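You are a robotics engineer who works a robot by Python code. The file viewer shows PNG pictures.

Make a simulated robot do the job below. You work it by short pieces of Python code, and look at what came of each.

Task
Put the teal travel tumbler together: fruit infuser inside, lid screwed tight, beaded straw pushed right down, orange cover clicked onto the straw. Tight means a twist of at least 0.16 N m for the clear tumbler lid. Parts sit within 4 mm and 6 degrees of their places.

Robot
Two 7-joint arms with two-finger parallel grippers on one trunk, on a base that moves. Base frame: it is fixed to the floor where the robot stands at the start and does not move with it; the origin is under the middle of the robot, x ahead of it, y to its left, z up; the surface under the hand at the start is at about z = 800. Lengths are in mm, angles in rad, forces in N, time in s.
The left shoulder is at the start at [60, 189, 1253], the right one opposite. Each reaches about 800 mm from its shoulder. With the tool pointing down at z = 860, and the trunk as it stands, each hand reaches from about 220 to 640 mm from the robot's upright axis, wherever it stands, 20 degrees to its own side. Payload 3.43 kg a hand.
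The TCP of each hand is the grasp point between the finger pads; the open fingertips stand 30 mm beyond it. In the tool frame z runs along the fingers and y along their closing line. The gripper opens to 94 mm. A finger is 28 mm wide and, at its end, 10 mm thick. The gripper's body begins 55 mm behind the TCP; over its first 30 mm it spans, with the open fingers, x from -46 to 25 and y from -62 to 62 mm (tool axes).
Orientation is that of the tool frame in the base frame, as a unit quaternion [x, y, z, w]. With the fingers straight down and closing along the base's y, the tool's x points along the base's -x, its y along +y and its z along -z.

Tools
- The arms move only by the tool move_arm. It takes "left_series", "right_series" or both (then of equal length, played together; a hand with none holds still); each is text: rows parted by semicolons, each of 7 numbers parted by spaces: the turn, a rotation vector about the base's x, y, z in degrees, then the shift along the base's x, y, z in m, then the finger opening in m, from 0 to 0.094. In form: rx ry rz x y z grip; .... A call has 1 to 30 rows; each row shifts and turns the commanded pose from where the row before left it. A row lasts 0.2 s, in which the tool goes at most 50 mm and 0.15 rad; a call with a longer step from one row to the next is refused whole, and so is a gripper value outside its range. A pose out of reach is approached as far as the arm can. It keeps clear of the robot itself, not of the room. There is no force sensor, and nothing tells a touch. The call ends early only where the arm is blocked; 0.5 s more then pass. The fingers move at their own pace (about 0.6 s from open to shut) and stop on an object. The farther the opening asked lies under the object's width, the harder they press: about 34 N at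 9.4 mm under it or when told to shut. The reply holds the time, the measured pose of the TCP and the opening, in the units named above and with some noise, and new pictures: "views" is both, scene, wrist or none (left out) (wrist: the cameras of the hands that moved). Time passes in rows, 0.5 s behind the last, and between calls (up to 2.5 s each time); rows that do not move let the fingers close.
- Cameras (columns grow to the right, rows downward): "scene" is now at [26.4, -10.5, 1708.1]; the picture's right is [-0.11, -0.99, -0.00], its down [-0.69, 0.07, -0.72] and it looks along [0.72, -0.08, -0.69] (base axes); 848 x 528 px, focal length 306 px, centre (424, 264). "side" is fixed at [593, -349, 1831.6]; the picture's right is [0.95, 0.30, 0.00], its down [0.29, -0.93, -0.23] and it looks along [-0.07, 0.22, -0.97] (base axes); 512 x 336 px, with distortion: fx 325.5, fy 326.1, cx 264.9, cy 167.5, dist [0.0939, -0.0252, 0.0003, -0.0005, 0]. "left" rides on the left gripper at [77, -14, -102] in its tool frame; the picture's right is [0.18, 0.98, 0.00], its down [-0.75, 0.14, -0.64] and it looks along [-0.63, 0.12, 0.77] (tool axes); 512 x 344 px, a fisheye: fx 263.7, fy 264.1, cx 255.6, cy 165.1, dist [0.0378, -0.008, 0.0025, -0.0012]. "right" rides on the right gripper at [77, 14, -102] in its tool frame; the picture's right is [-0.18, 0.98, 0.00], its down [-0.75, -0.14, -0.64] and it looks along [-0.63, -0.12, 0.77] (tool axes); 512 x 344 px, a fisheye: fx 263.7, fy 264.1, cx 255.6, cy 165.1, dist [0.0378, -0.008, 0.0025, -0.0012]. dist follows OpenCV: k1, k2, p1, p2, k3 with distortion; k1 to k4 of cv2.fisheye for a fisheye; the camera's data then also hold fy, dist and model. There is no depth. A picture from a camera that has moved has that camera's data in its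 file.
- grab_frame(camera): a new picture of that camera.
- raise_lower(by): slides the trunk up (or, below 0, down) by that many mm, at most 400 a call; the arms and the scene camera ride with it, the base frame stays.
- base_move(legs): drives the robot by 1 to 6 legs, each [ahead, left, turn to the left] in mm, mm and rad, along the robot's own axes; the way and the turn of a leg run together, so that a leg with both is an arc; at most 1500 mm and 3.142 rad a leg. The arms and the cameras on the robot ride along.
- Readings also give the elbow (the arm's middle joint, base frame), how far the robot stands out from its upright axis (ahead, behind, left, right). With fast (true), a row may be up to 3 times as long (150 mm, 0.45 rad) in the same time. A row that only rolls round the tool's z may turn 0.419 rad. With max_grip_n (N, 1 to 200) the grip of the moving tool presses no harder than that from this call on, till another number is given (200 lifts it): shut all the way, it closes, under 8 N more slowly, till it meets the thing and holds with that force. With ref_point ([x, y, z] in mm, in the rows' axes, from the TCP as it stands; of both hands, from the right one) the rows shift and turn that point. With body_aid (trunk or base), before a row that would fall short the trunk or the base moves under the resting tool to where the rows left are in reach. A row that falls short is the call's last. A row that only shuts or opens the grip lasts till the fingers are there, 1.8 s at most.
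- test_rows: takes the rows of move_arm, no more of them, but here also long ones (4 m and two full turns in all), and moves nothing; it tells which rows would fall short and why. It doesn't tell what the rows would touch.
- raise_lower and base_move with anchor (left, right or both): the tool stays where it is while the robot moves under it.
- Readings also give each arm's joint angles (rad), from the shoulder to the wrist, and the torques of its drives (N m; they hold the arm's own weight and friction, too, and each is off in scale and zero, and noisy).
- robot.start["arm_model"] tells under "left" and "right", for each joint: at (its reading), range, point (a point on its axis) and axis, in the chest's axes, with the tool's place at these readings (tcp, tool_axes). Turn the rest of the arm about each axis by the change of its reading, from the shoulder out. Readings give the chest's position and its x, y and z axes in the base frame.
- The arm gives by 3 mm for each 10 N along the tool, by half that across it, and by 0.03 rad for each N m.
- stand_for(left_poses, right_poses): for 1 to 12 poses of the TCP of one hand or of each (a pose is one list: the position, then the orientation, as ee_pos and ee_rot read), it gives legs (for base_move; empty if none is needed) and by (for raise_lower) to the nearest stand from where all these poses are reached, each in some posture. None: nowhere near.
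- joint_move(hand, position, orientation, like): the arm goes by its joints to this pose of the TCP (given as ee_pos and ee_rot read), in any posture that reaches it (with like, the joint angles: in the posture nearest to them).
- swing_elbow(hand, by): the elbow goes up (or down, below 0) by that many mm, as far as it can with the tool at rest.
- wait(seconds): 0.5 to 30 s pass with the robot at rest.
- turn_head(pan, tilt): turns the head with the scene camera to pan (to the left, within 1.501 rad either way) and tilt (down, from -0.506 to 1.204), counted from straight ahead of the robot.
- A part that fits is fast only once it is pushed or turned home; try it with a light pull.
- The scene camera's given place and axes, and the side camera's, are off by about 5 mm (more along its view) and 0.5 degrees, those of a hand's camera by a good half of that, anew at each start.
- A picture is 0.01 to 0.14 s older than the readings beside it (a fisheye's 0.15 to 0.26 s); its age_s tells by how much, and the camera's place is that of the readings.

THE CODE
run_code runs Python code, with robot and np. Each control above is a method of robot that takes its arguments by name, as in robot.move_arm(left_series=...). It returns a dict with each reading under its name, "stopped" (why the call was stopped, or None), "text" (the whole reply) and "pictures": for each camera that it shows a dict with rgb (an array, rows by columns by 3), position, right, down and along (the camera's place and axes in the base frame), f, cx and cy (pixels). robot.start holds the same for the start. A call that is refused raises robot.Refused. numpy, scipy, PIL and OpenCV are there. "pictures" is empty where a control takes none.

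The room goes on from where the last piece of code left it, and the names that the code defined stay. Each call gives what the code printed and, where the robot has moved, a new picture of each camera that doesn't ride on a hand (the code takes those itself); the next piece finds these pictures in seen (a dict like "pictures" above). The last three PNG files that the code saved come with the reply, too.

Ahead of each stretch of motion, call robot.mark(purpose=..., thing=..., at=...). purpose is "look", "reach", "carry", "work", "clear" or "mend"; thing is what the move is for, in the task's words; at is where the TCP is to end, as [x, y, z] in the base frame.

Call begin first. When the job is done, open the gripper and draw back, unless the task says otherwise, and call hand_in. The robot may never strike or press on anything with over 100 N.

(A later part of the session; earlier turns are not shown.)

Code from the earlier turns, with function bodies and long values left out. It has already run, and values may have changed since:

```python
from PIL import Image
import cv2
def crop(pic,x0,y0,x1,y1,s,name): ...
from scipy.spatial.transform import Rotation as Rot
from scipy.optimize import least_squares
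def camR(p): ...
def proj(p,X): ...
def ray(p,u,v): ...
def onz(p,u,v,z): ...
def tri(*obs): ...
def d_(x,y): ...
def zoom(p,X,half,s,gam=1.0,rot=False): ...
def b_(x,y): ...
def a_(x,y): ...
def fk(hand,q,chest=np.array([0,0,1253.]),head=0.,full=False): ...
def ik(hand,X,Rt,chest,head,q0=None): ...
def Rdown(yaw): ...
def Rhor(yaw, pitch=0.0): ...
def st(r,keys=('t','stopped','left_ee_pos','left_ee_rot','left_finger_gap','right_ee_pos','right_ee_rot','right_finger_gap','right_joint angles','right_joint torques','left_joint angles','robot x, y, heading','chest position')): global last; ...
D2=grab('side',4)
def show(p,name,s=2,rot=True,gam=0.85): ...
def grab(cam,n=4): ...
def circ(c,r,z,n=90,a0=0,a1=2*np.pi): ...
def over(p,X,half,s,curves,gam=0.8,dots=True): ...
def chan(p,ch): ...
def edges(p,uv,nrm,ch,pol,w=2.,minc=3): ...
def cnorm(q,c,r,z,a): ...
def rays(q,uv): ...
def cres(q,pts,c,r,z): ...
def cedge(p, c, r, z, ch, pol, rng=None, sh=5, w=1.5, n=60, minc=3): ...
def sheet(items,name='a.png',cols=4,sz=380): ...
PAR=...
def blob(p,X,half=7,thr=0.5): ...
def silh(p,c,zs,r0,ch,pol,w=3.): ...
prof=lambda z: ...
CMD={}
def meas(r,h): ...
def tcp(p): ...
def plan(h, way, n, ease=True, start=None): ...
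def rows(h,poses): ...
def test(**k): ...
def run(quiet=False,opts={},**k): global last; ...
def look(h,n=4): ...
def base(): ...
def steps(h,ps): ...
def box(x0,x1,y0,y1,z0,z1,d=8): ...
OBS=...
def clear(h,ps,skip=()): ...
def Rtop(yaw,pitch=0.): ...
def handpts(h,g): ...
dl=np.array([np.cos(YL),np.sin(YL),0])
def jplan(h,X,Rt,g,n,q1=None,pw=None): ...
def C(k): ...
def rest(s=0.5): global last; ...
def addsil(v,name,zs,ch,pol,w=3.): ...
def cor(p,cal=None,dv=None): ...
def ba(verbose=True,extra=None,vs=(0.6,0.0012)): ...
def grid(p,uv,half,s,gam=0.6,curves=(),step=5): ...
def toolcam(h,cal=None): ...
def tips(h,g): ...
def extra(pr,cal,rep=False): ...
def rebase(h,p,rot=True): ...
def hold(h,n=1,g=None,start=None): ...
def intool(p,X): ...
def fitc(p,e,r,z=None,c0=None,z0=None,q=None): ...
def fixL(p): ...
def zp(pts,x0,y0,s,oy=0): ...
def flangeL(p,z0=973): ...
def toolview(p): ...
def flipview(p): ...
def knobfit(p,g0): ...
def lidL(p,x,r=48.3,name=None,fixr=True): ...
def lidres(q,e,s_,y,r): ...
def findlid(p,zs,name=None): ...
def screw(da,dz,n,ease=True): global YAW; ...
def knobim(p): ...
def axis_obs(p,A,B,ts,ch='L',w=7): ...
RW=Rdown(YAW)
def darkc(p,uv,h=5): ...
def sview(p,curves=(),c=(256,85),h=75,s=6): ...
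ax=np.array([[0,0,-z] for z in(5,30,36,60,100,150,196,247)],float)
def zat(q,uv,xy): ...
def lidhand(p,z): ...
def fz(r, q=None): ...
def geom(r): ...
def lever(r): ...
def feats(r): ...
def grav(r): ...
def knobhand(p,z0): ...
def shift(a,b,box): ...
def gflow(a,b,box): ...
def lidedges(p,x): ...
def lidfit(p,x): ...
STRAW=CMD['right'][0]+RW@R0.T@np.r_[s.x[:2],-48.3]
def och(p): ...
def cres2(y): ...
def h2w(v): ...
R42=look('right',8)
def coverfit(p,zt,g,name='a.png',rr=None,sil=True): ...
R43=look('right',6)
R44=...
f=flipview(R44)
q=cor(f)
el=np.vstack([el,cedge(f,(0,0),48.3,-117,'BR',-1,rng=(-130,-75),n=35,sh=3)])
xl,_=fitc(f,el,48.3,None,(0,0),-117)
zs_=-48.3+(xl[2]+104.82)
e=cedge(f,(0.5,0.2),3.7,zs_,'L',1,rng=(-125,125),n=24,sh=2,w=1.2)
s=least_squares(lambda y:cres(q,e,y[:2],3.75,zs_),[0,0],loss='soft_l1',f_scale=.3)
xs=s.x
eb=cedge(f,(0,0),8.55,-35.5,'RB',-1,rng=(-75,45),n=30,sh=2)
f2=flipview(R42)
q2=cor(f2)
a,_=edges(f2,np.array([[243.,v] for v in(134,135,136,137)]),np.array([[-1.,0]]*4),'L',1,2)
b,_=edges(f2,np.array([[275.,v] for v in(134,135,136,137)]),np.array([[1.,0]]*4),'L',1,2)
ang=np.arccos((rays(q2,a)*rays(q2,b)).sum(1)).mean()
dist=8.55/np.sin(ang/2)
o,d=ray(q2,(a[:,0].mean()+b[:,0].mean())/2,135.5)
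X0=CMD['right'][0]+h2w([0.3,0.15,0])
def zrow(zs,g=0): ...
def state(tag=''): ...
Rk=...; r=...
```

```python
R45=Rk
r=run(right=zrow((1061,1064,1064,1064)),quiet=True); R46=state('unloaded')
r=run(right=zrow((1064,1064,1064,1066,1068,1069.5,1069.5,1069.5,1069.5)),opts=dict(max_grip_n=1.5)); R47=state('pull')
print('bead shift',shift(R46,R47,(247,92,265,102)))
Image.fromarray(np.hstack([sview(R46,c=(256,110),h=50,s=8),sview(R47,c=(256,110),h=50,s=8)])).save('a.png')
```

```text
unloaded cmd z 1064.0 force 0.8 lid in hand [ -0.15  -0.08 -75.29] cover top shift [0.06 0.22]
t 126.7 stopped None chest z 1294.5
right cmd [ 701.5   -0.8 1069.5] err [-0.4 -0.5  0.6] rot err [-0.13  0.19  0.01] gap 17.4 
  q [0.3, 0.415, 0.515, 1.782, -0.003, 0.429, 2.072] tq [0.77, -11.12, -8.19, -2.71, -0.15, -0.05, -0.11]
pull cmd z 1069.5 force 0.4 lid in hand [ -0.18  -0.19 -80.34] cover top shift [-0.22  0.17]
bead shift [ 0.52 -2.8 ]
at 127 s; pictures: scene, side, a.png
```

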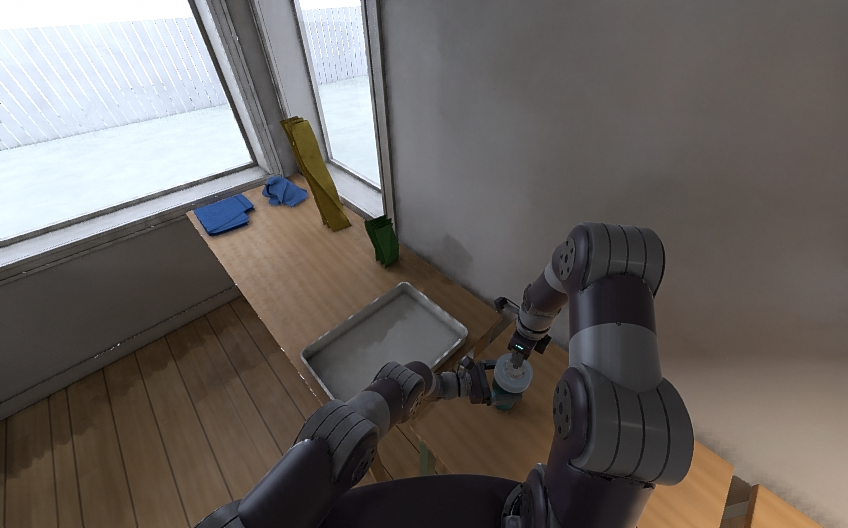

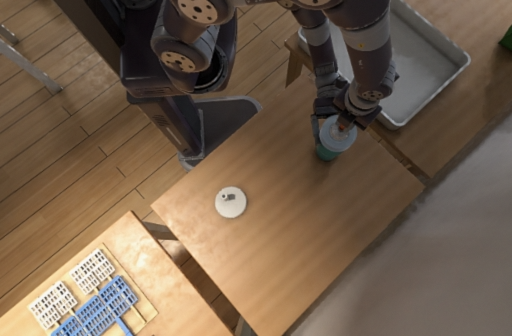

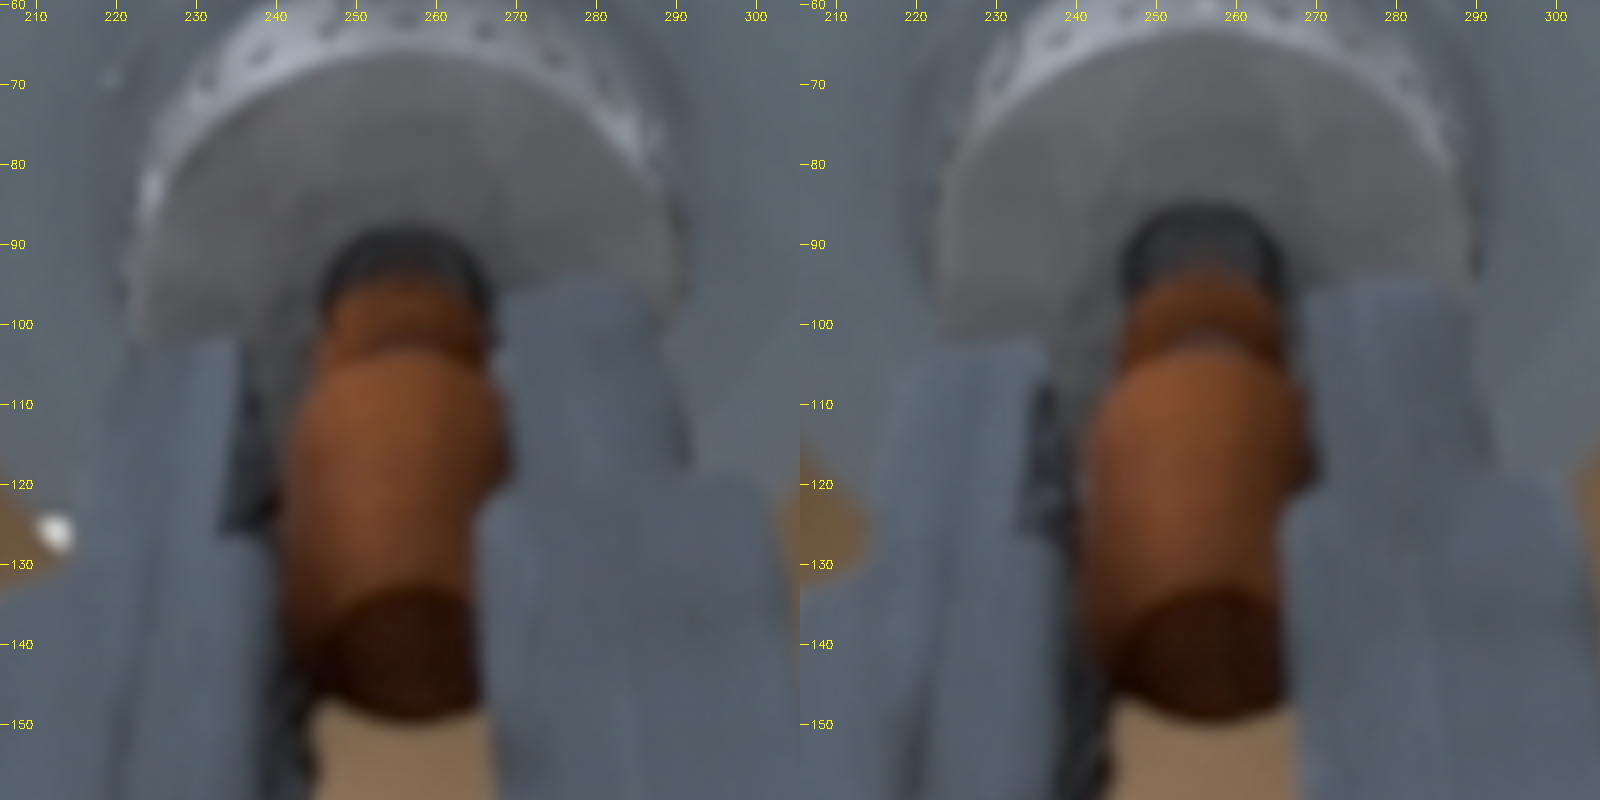

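```python
def beadrow(p):
    fo=och(flipview(p)); e,_=edges(fo,np.array([[u,94.] for u in(254,255,256,257,258)]),np.array([[0,-1.]]*5),'L',-1,4); return e[:,1].mean().round(2)
print('bead edge row',[beadrow(p) for p in(R45,R46,R47)])
r=run(right=zrow((1069.5,1069.5,1067,1064,1061,1058,1055,1053,1053,1053)),opts=dict(max_grip_n=40)); R48=state('pressed'); print('bead edge row',beadrow(R48))
Image.fromarray(np.hstack([sview(R45,c=(256,110),h=50,s=8),sview(R48,c=(256,110),h=50,s=8)])).save('a.png')
```

```text
bead edge row [np.float64(93.3), np.float64(94.3), np.float64(94.26)]
t 128.8 stopped None chest z 1294.6
right cmd [ 701.5   -0.8 1053. ] err [ 0.6 -0.2 11.1] rot err [-0.06  0.1   0.01] gap 16.6 
  q [0.302, 0.435, 0.518, 1.768, -0.003, 0.421, 2.07] tq [0.73, -3.01, -0.72, 0.69, -0.06, -0.3, -0.19]
pressed cmd z 1053.0 force 24.4 lid in hand [ -0.02  -1.24 -75.01] cover top shift [0.09 0.2 ]
bead edge row 94.1
at 129 s; pictures: scene, side, a.png
```

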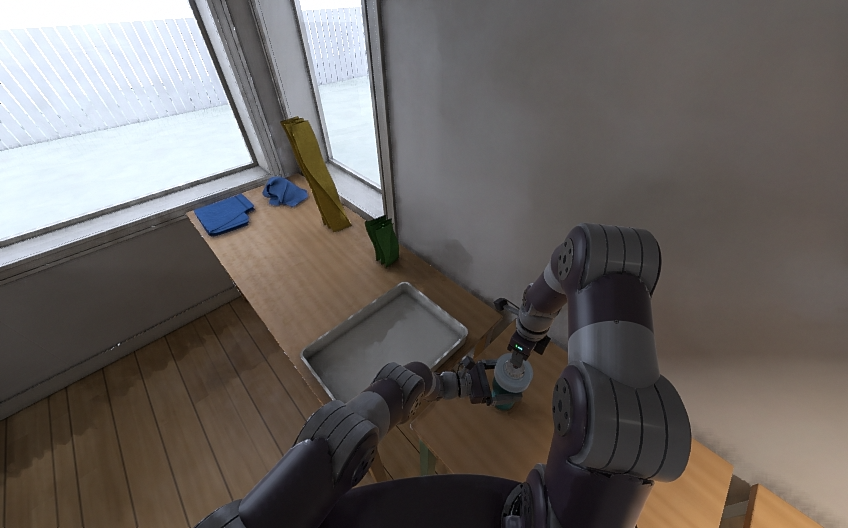

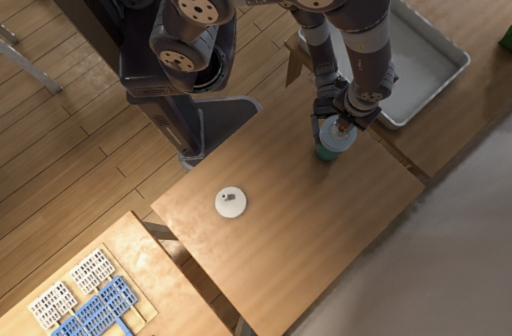

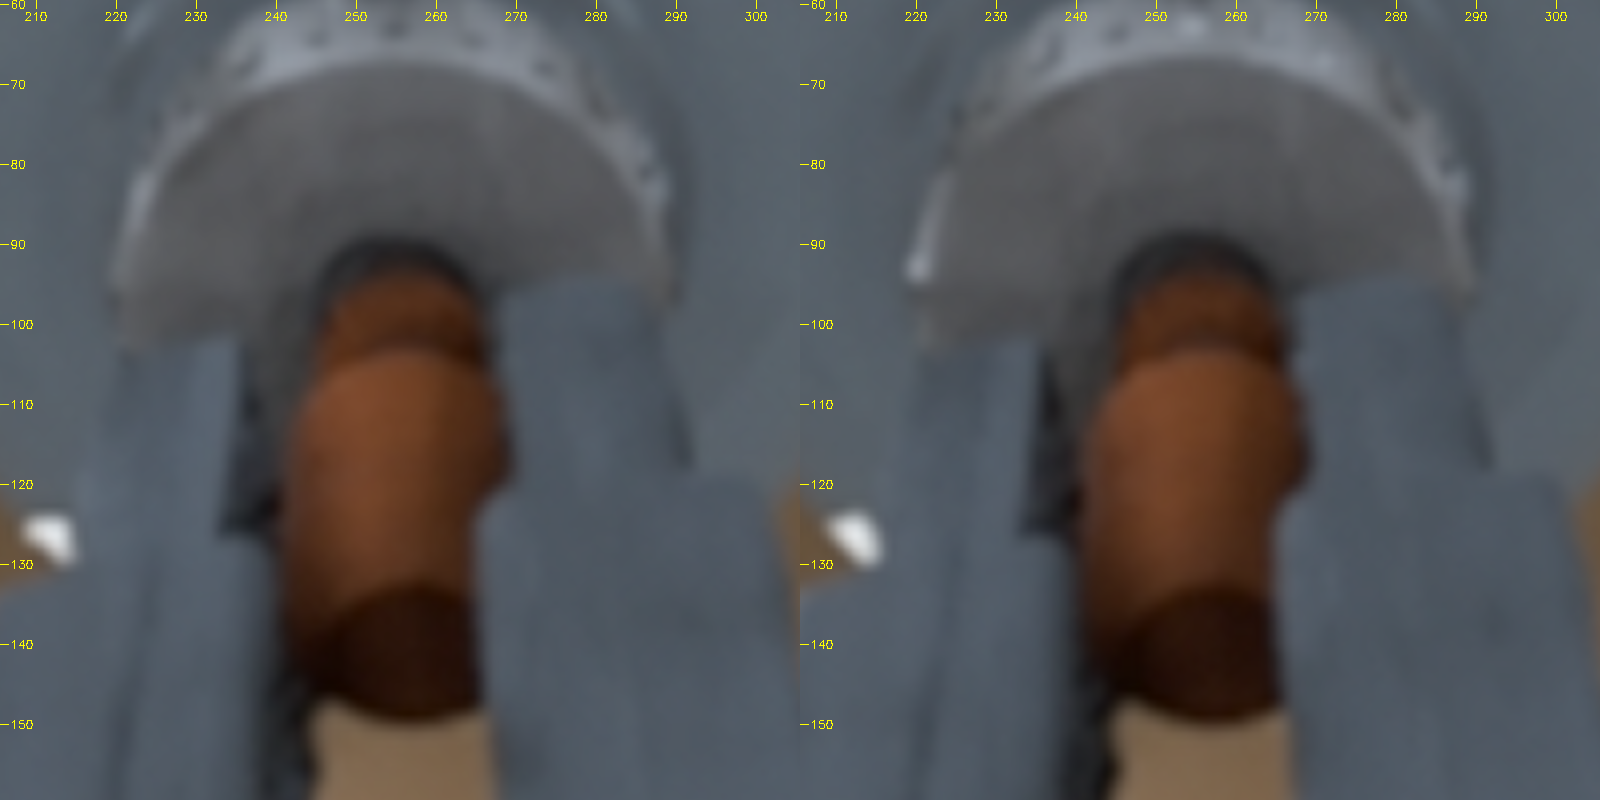

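```python
robot.mark(purpose='clear',thing='teal travel tumbler',at=[630,-110,1150])
p1=zrow((1057,1061,1063))+zrow((1063,1063),g=44)
p2=plan('right',[(np.r_[X0[:2],1110],RW,60),((630,-110,1150),RW,80)],11,start=p1[-1]); pr=p1+p2
XL=CMD['left'][0].copy(); RLf=CMD['left'][1]; ax_=np.r_[dl[:2],0]
l1=hold('left',8,g=0)+hold('left',3,g=94)
l2=plan('left',[(XL-ax_*40,RLf,94),(XL-ax_*85+[0,0,5],RLf,94),(XL-ax_*105+[0,0,95],Rot.from_rotvec(np.cross([0,0,1],ax_)*0.1).as_matrix()@RLf,94)],14,start=l1[-1]); pl=l1+l2
n=max(len(pl),len(pr))+2; pr+=hold('right',n-len(pr),start=pr[-1]); pl+=hold('left',n-len(pl),start=pl[-1])
OBS['cup']=(700.4,2,44,954); OBS['lid']=(700.4,2,48.5,987); steps('left',pl); steps('right',pr)
sv=CMD['left']; CMD['left']=list(l2[0]); clear('left',l2,skip=('cover','lid')); CMD['left']=sv
print(robot.test_rows(left_series=rows('left',pl),right_series=rows('right',pr))['text'])
```

```text
max step 18.7 0.017
max step 27.6 0.000
left clearance {'cup': (2.7, 2), 'straw': (39.6, 2), 'knob': (22.7, 2), 'stand': (250.0, 0), 'table': (80.5, 0), 'wall': (234.6, 1)}
every row is in reach
at 129 s; pictures: scene, side
```

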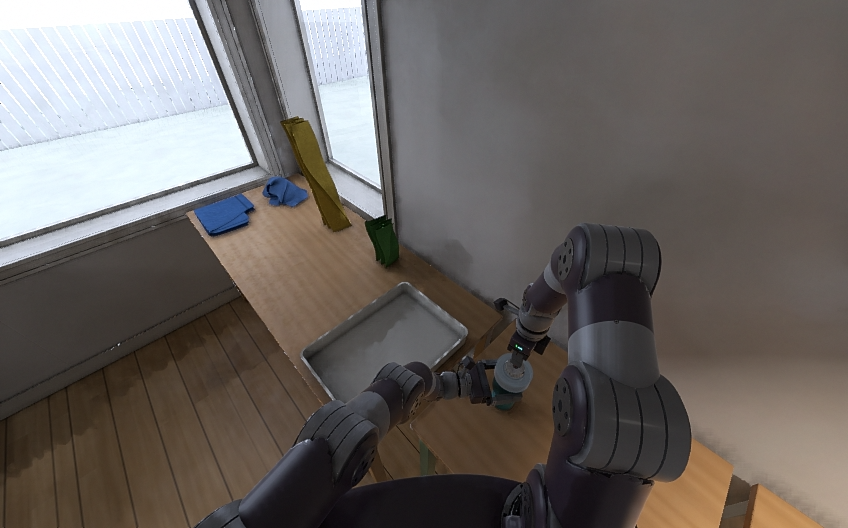

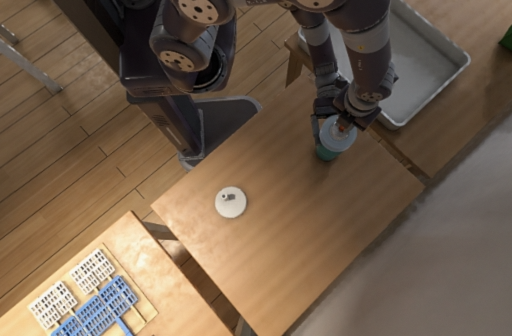

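```python
r=run(left=pl,right=pr); rest(1.0)
L50=look('left',8); R50=look('right',6); S50=grab('scene',6); D50=grab('side',6)
show(L50,'a.png'); show(R50,'b.png')
ql=cor(L50); Image.fromarray(np.hstack([grid(ql,proj(ql,(700.4,2,1010))[0],55,8,0.8,step=10),cv2.resize(zoom(cor(S50),(700.4,2,950),40,11,0.8)[0],(880,880))])).save('c.png')
```

```text
t 134.5 stopped None chest z 1294.3
left cmd [ 655.   108.2 1022. ] err [-2.5  1.8  0.1] rot err [ 0.25 -0.12 -0.25] gap 94.3 
  q [-0.443, 1.148, 0.469, 1.382, -1.145, -1.36, -3.016] tq [0.04, -13.42, -8.11, -3.04, 0.05, -1.14, -0.08]
right cmd [ 630. -110. 1150.] err [-1.8 -1.3  0.1] rot err [-0.13 -0.22  0.1 ] gap 79.4 
  q [0.656, 0.065, 0.482, 2.056, 0.0, 0.532, 1.714] tq [0.69, -8.16, -7.46, -3.21, -0.1, -0.1, -0.19]
left cam-tcp [ 655.1  108.8 1023. ] minus cmd [0.  0.6 1. ] rot [ 0.04 -0.24 -0.19]
right cam-tcp [ 629.4 -108.7 1150.1] minus cmd [-0.6  1.3  0.1] rot [-0.15 -0.22  0.01]
at 136 s; pictures: scene, side, a.png, b.png, c.png
```

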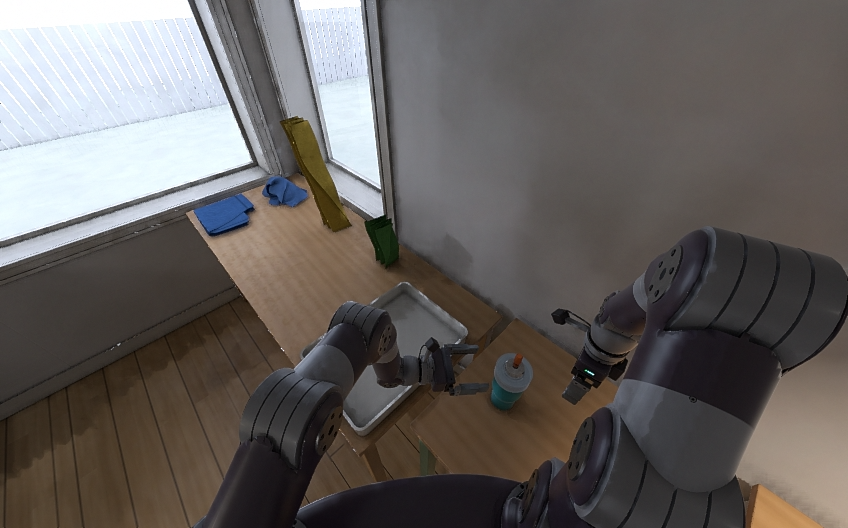

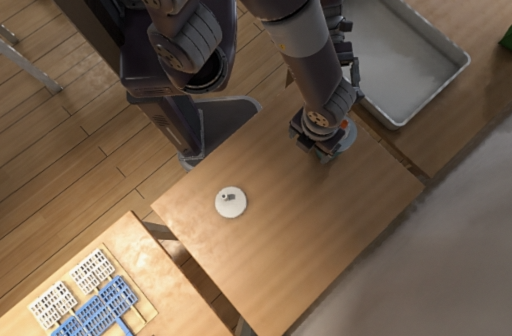

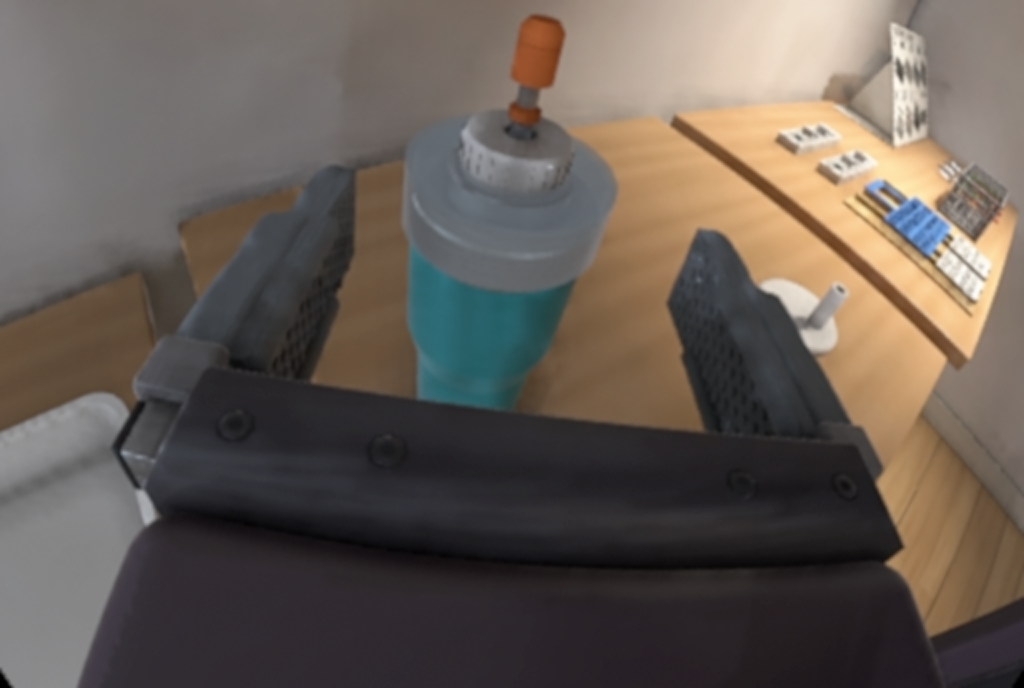

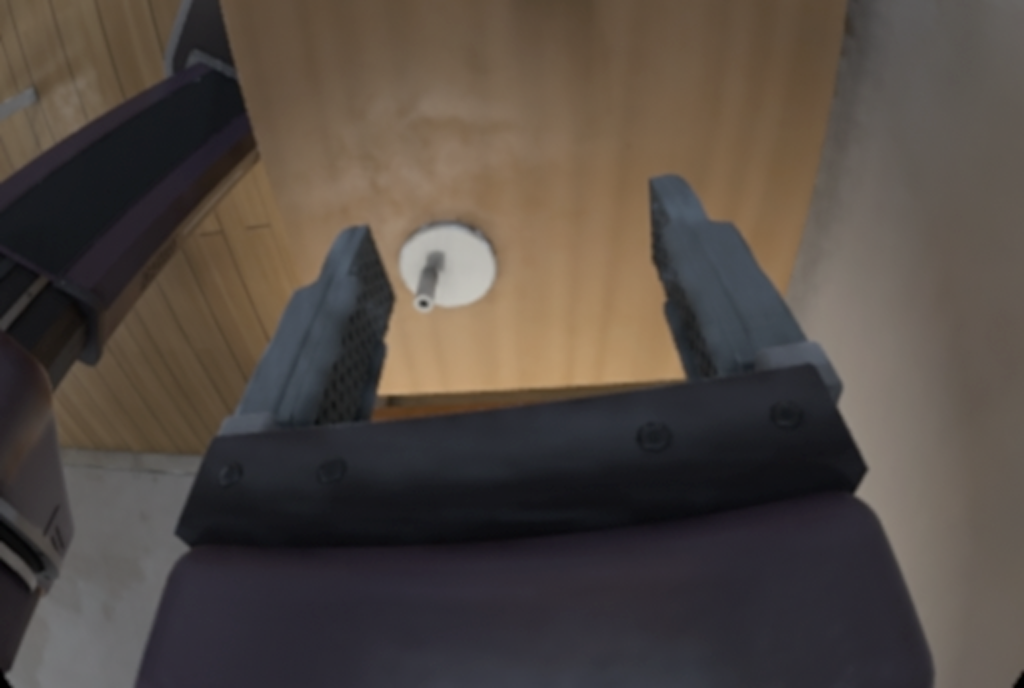

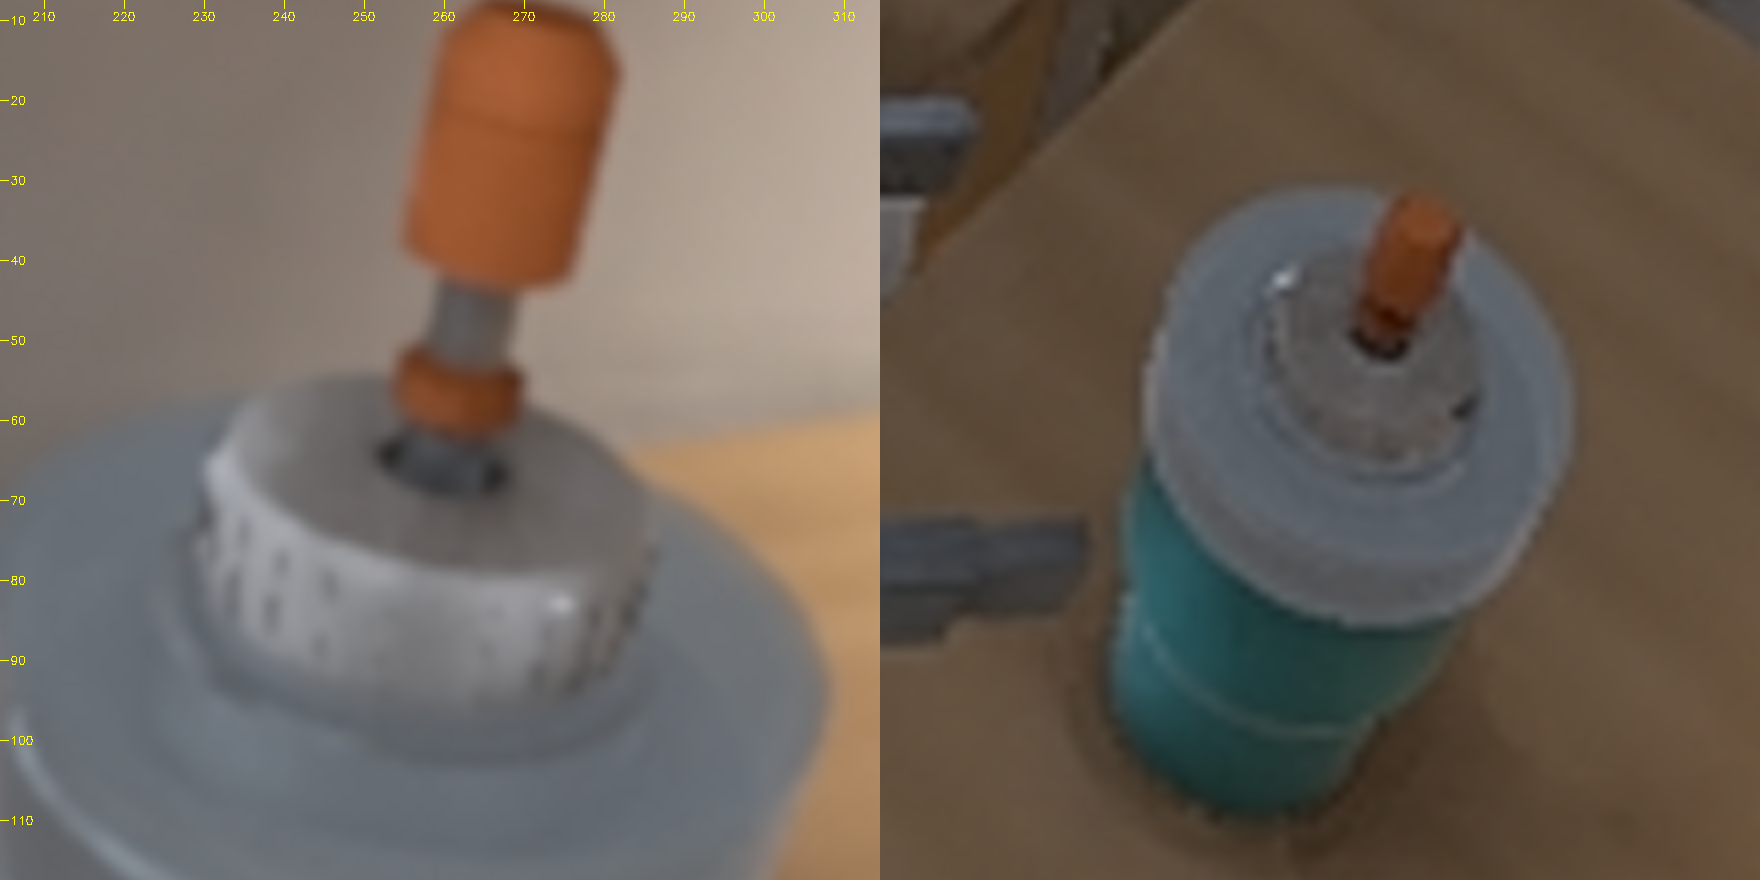

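```python
ql=cor(L50)
e=cedge(L50,(700.4,2),48.2,954.3,'R',-1,rng=(-60,60),n=40,sh=5); et=cedge(L50,(700.4,2),48.2,986,'BR',-1,rng=(-130,-80),n=15,sh=4)
so=silh(L50,(700.4,2),np.arange(958,984,3.),48.2,'BR',-1,w=3); ss=np.vstack([a[2][~np.isnan(a[0])] for a in so])
x=least_squares(lambda y:lidres(ql,e,ss,y,48.2),[700.4,2,954.3],loss='soft_l1',f_scale=.3).x; print('lid bottom',x)
def near(uv,r):
    d=x[:2]-ql['position'][:2]; return zat(ql,uv,x[:2]-d/np.linalg.norm(d)*r)[2].round(1)
print('hub top',near((257.5,78),23),'bead top',near((262.3,53.6),4.3),'bead bottom',near((261,62),6.3),'cover bottom',near((265,43),8.5),'cover seam',near((269,23.2),8.5),'cover top',near((271,11.5),5.7))
a=zat(ql,(262.0,56.0),x[:2]); b=zat(ql,(270.6,15),x[:2]); print('axis points',a,b)
print('stand now',fitc(R50,cedge(R50,*C('stand'),'B',-1,rng=(60,300),n=40),PAR['stand_r'],PAR['stand_z'],C('stand')[0]),'before',C('stand')[0])
d=np.abs(cv2.GaussianBlur(D50['rgbf']-D2['rgbf'],(0,0),1)).mean(2); Image.fromarray(np.hstack([D2['rgb'],D50['rgb'],np.repeat(np.clip(d*6,0,255).astype(np.uint8)[...,None],3,2)])).save('a.png')
```

```text
lid bottom [701.54  -1.3  956.09]
hub top 1006.1 bead top 1019.3 bead bottom 1012.4 cover bottom 1030.7 cover seam 1047.4 cover top 1056.1
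axis points [ 701.33   -1.37 1015.14] [ 701.58   -1.29 1051.73]
stand now (array([ 456.76, -252.29]), 0.3065154476745169) before (np.float64(455.96070373145216), np.float64(-254.16205463920605))
at 136 s; pictures: a.png
```

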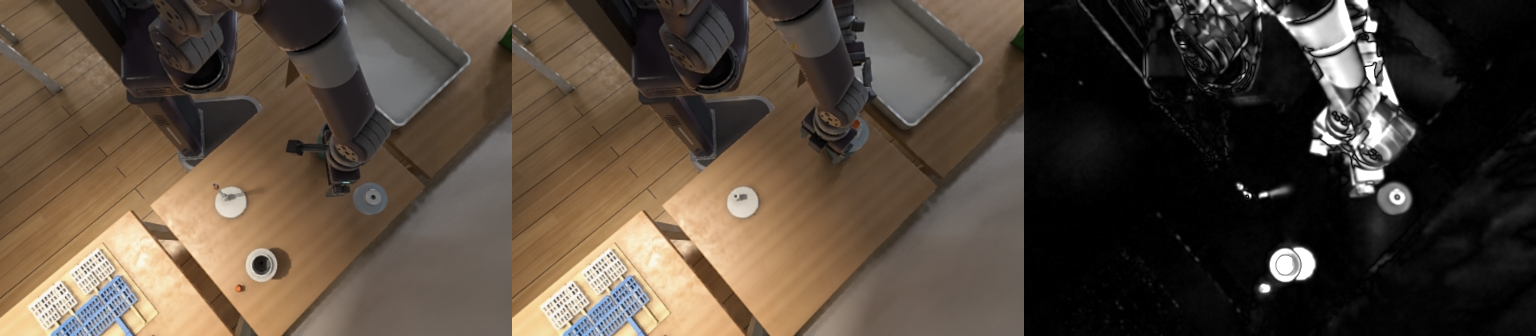

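Request:
hand_in()

```text
Handed in.
```

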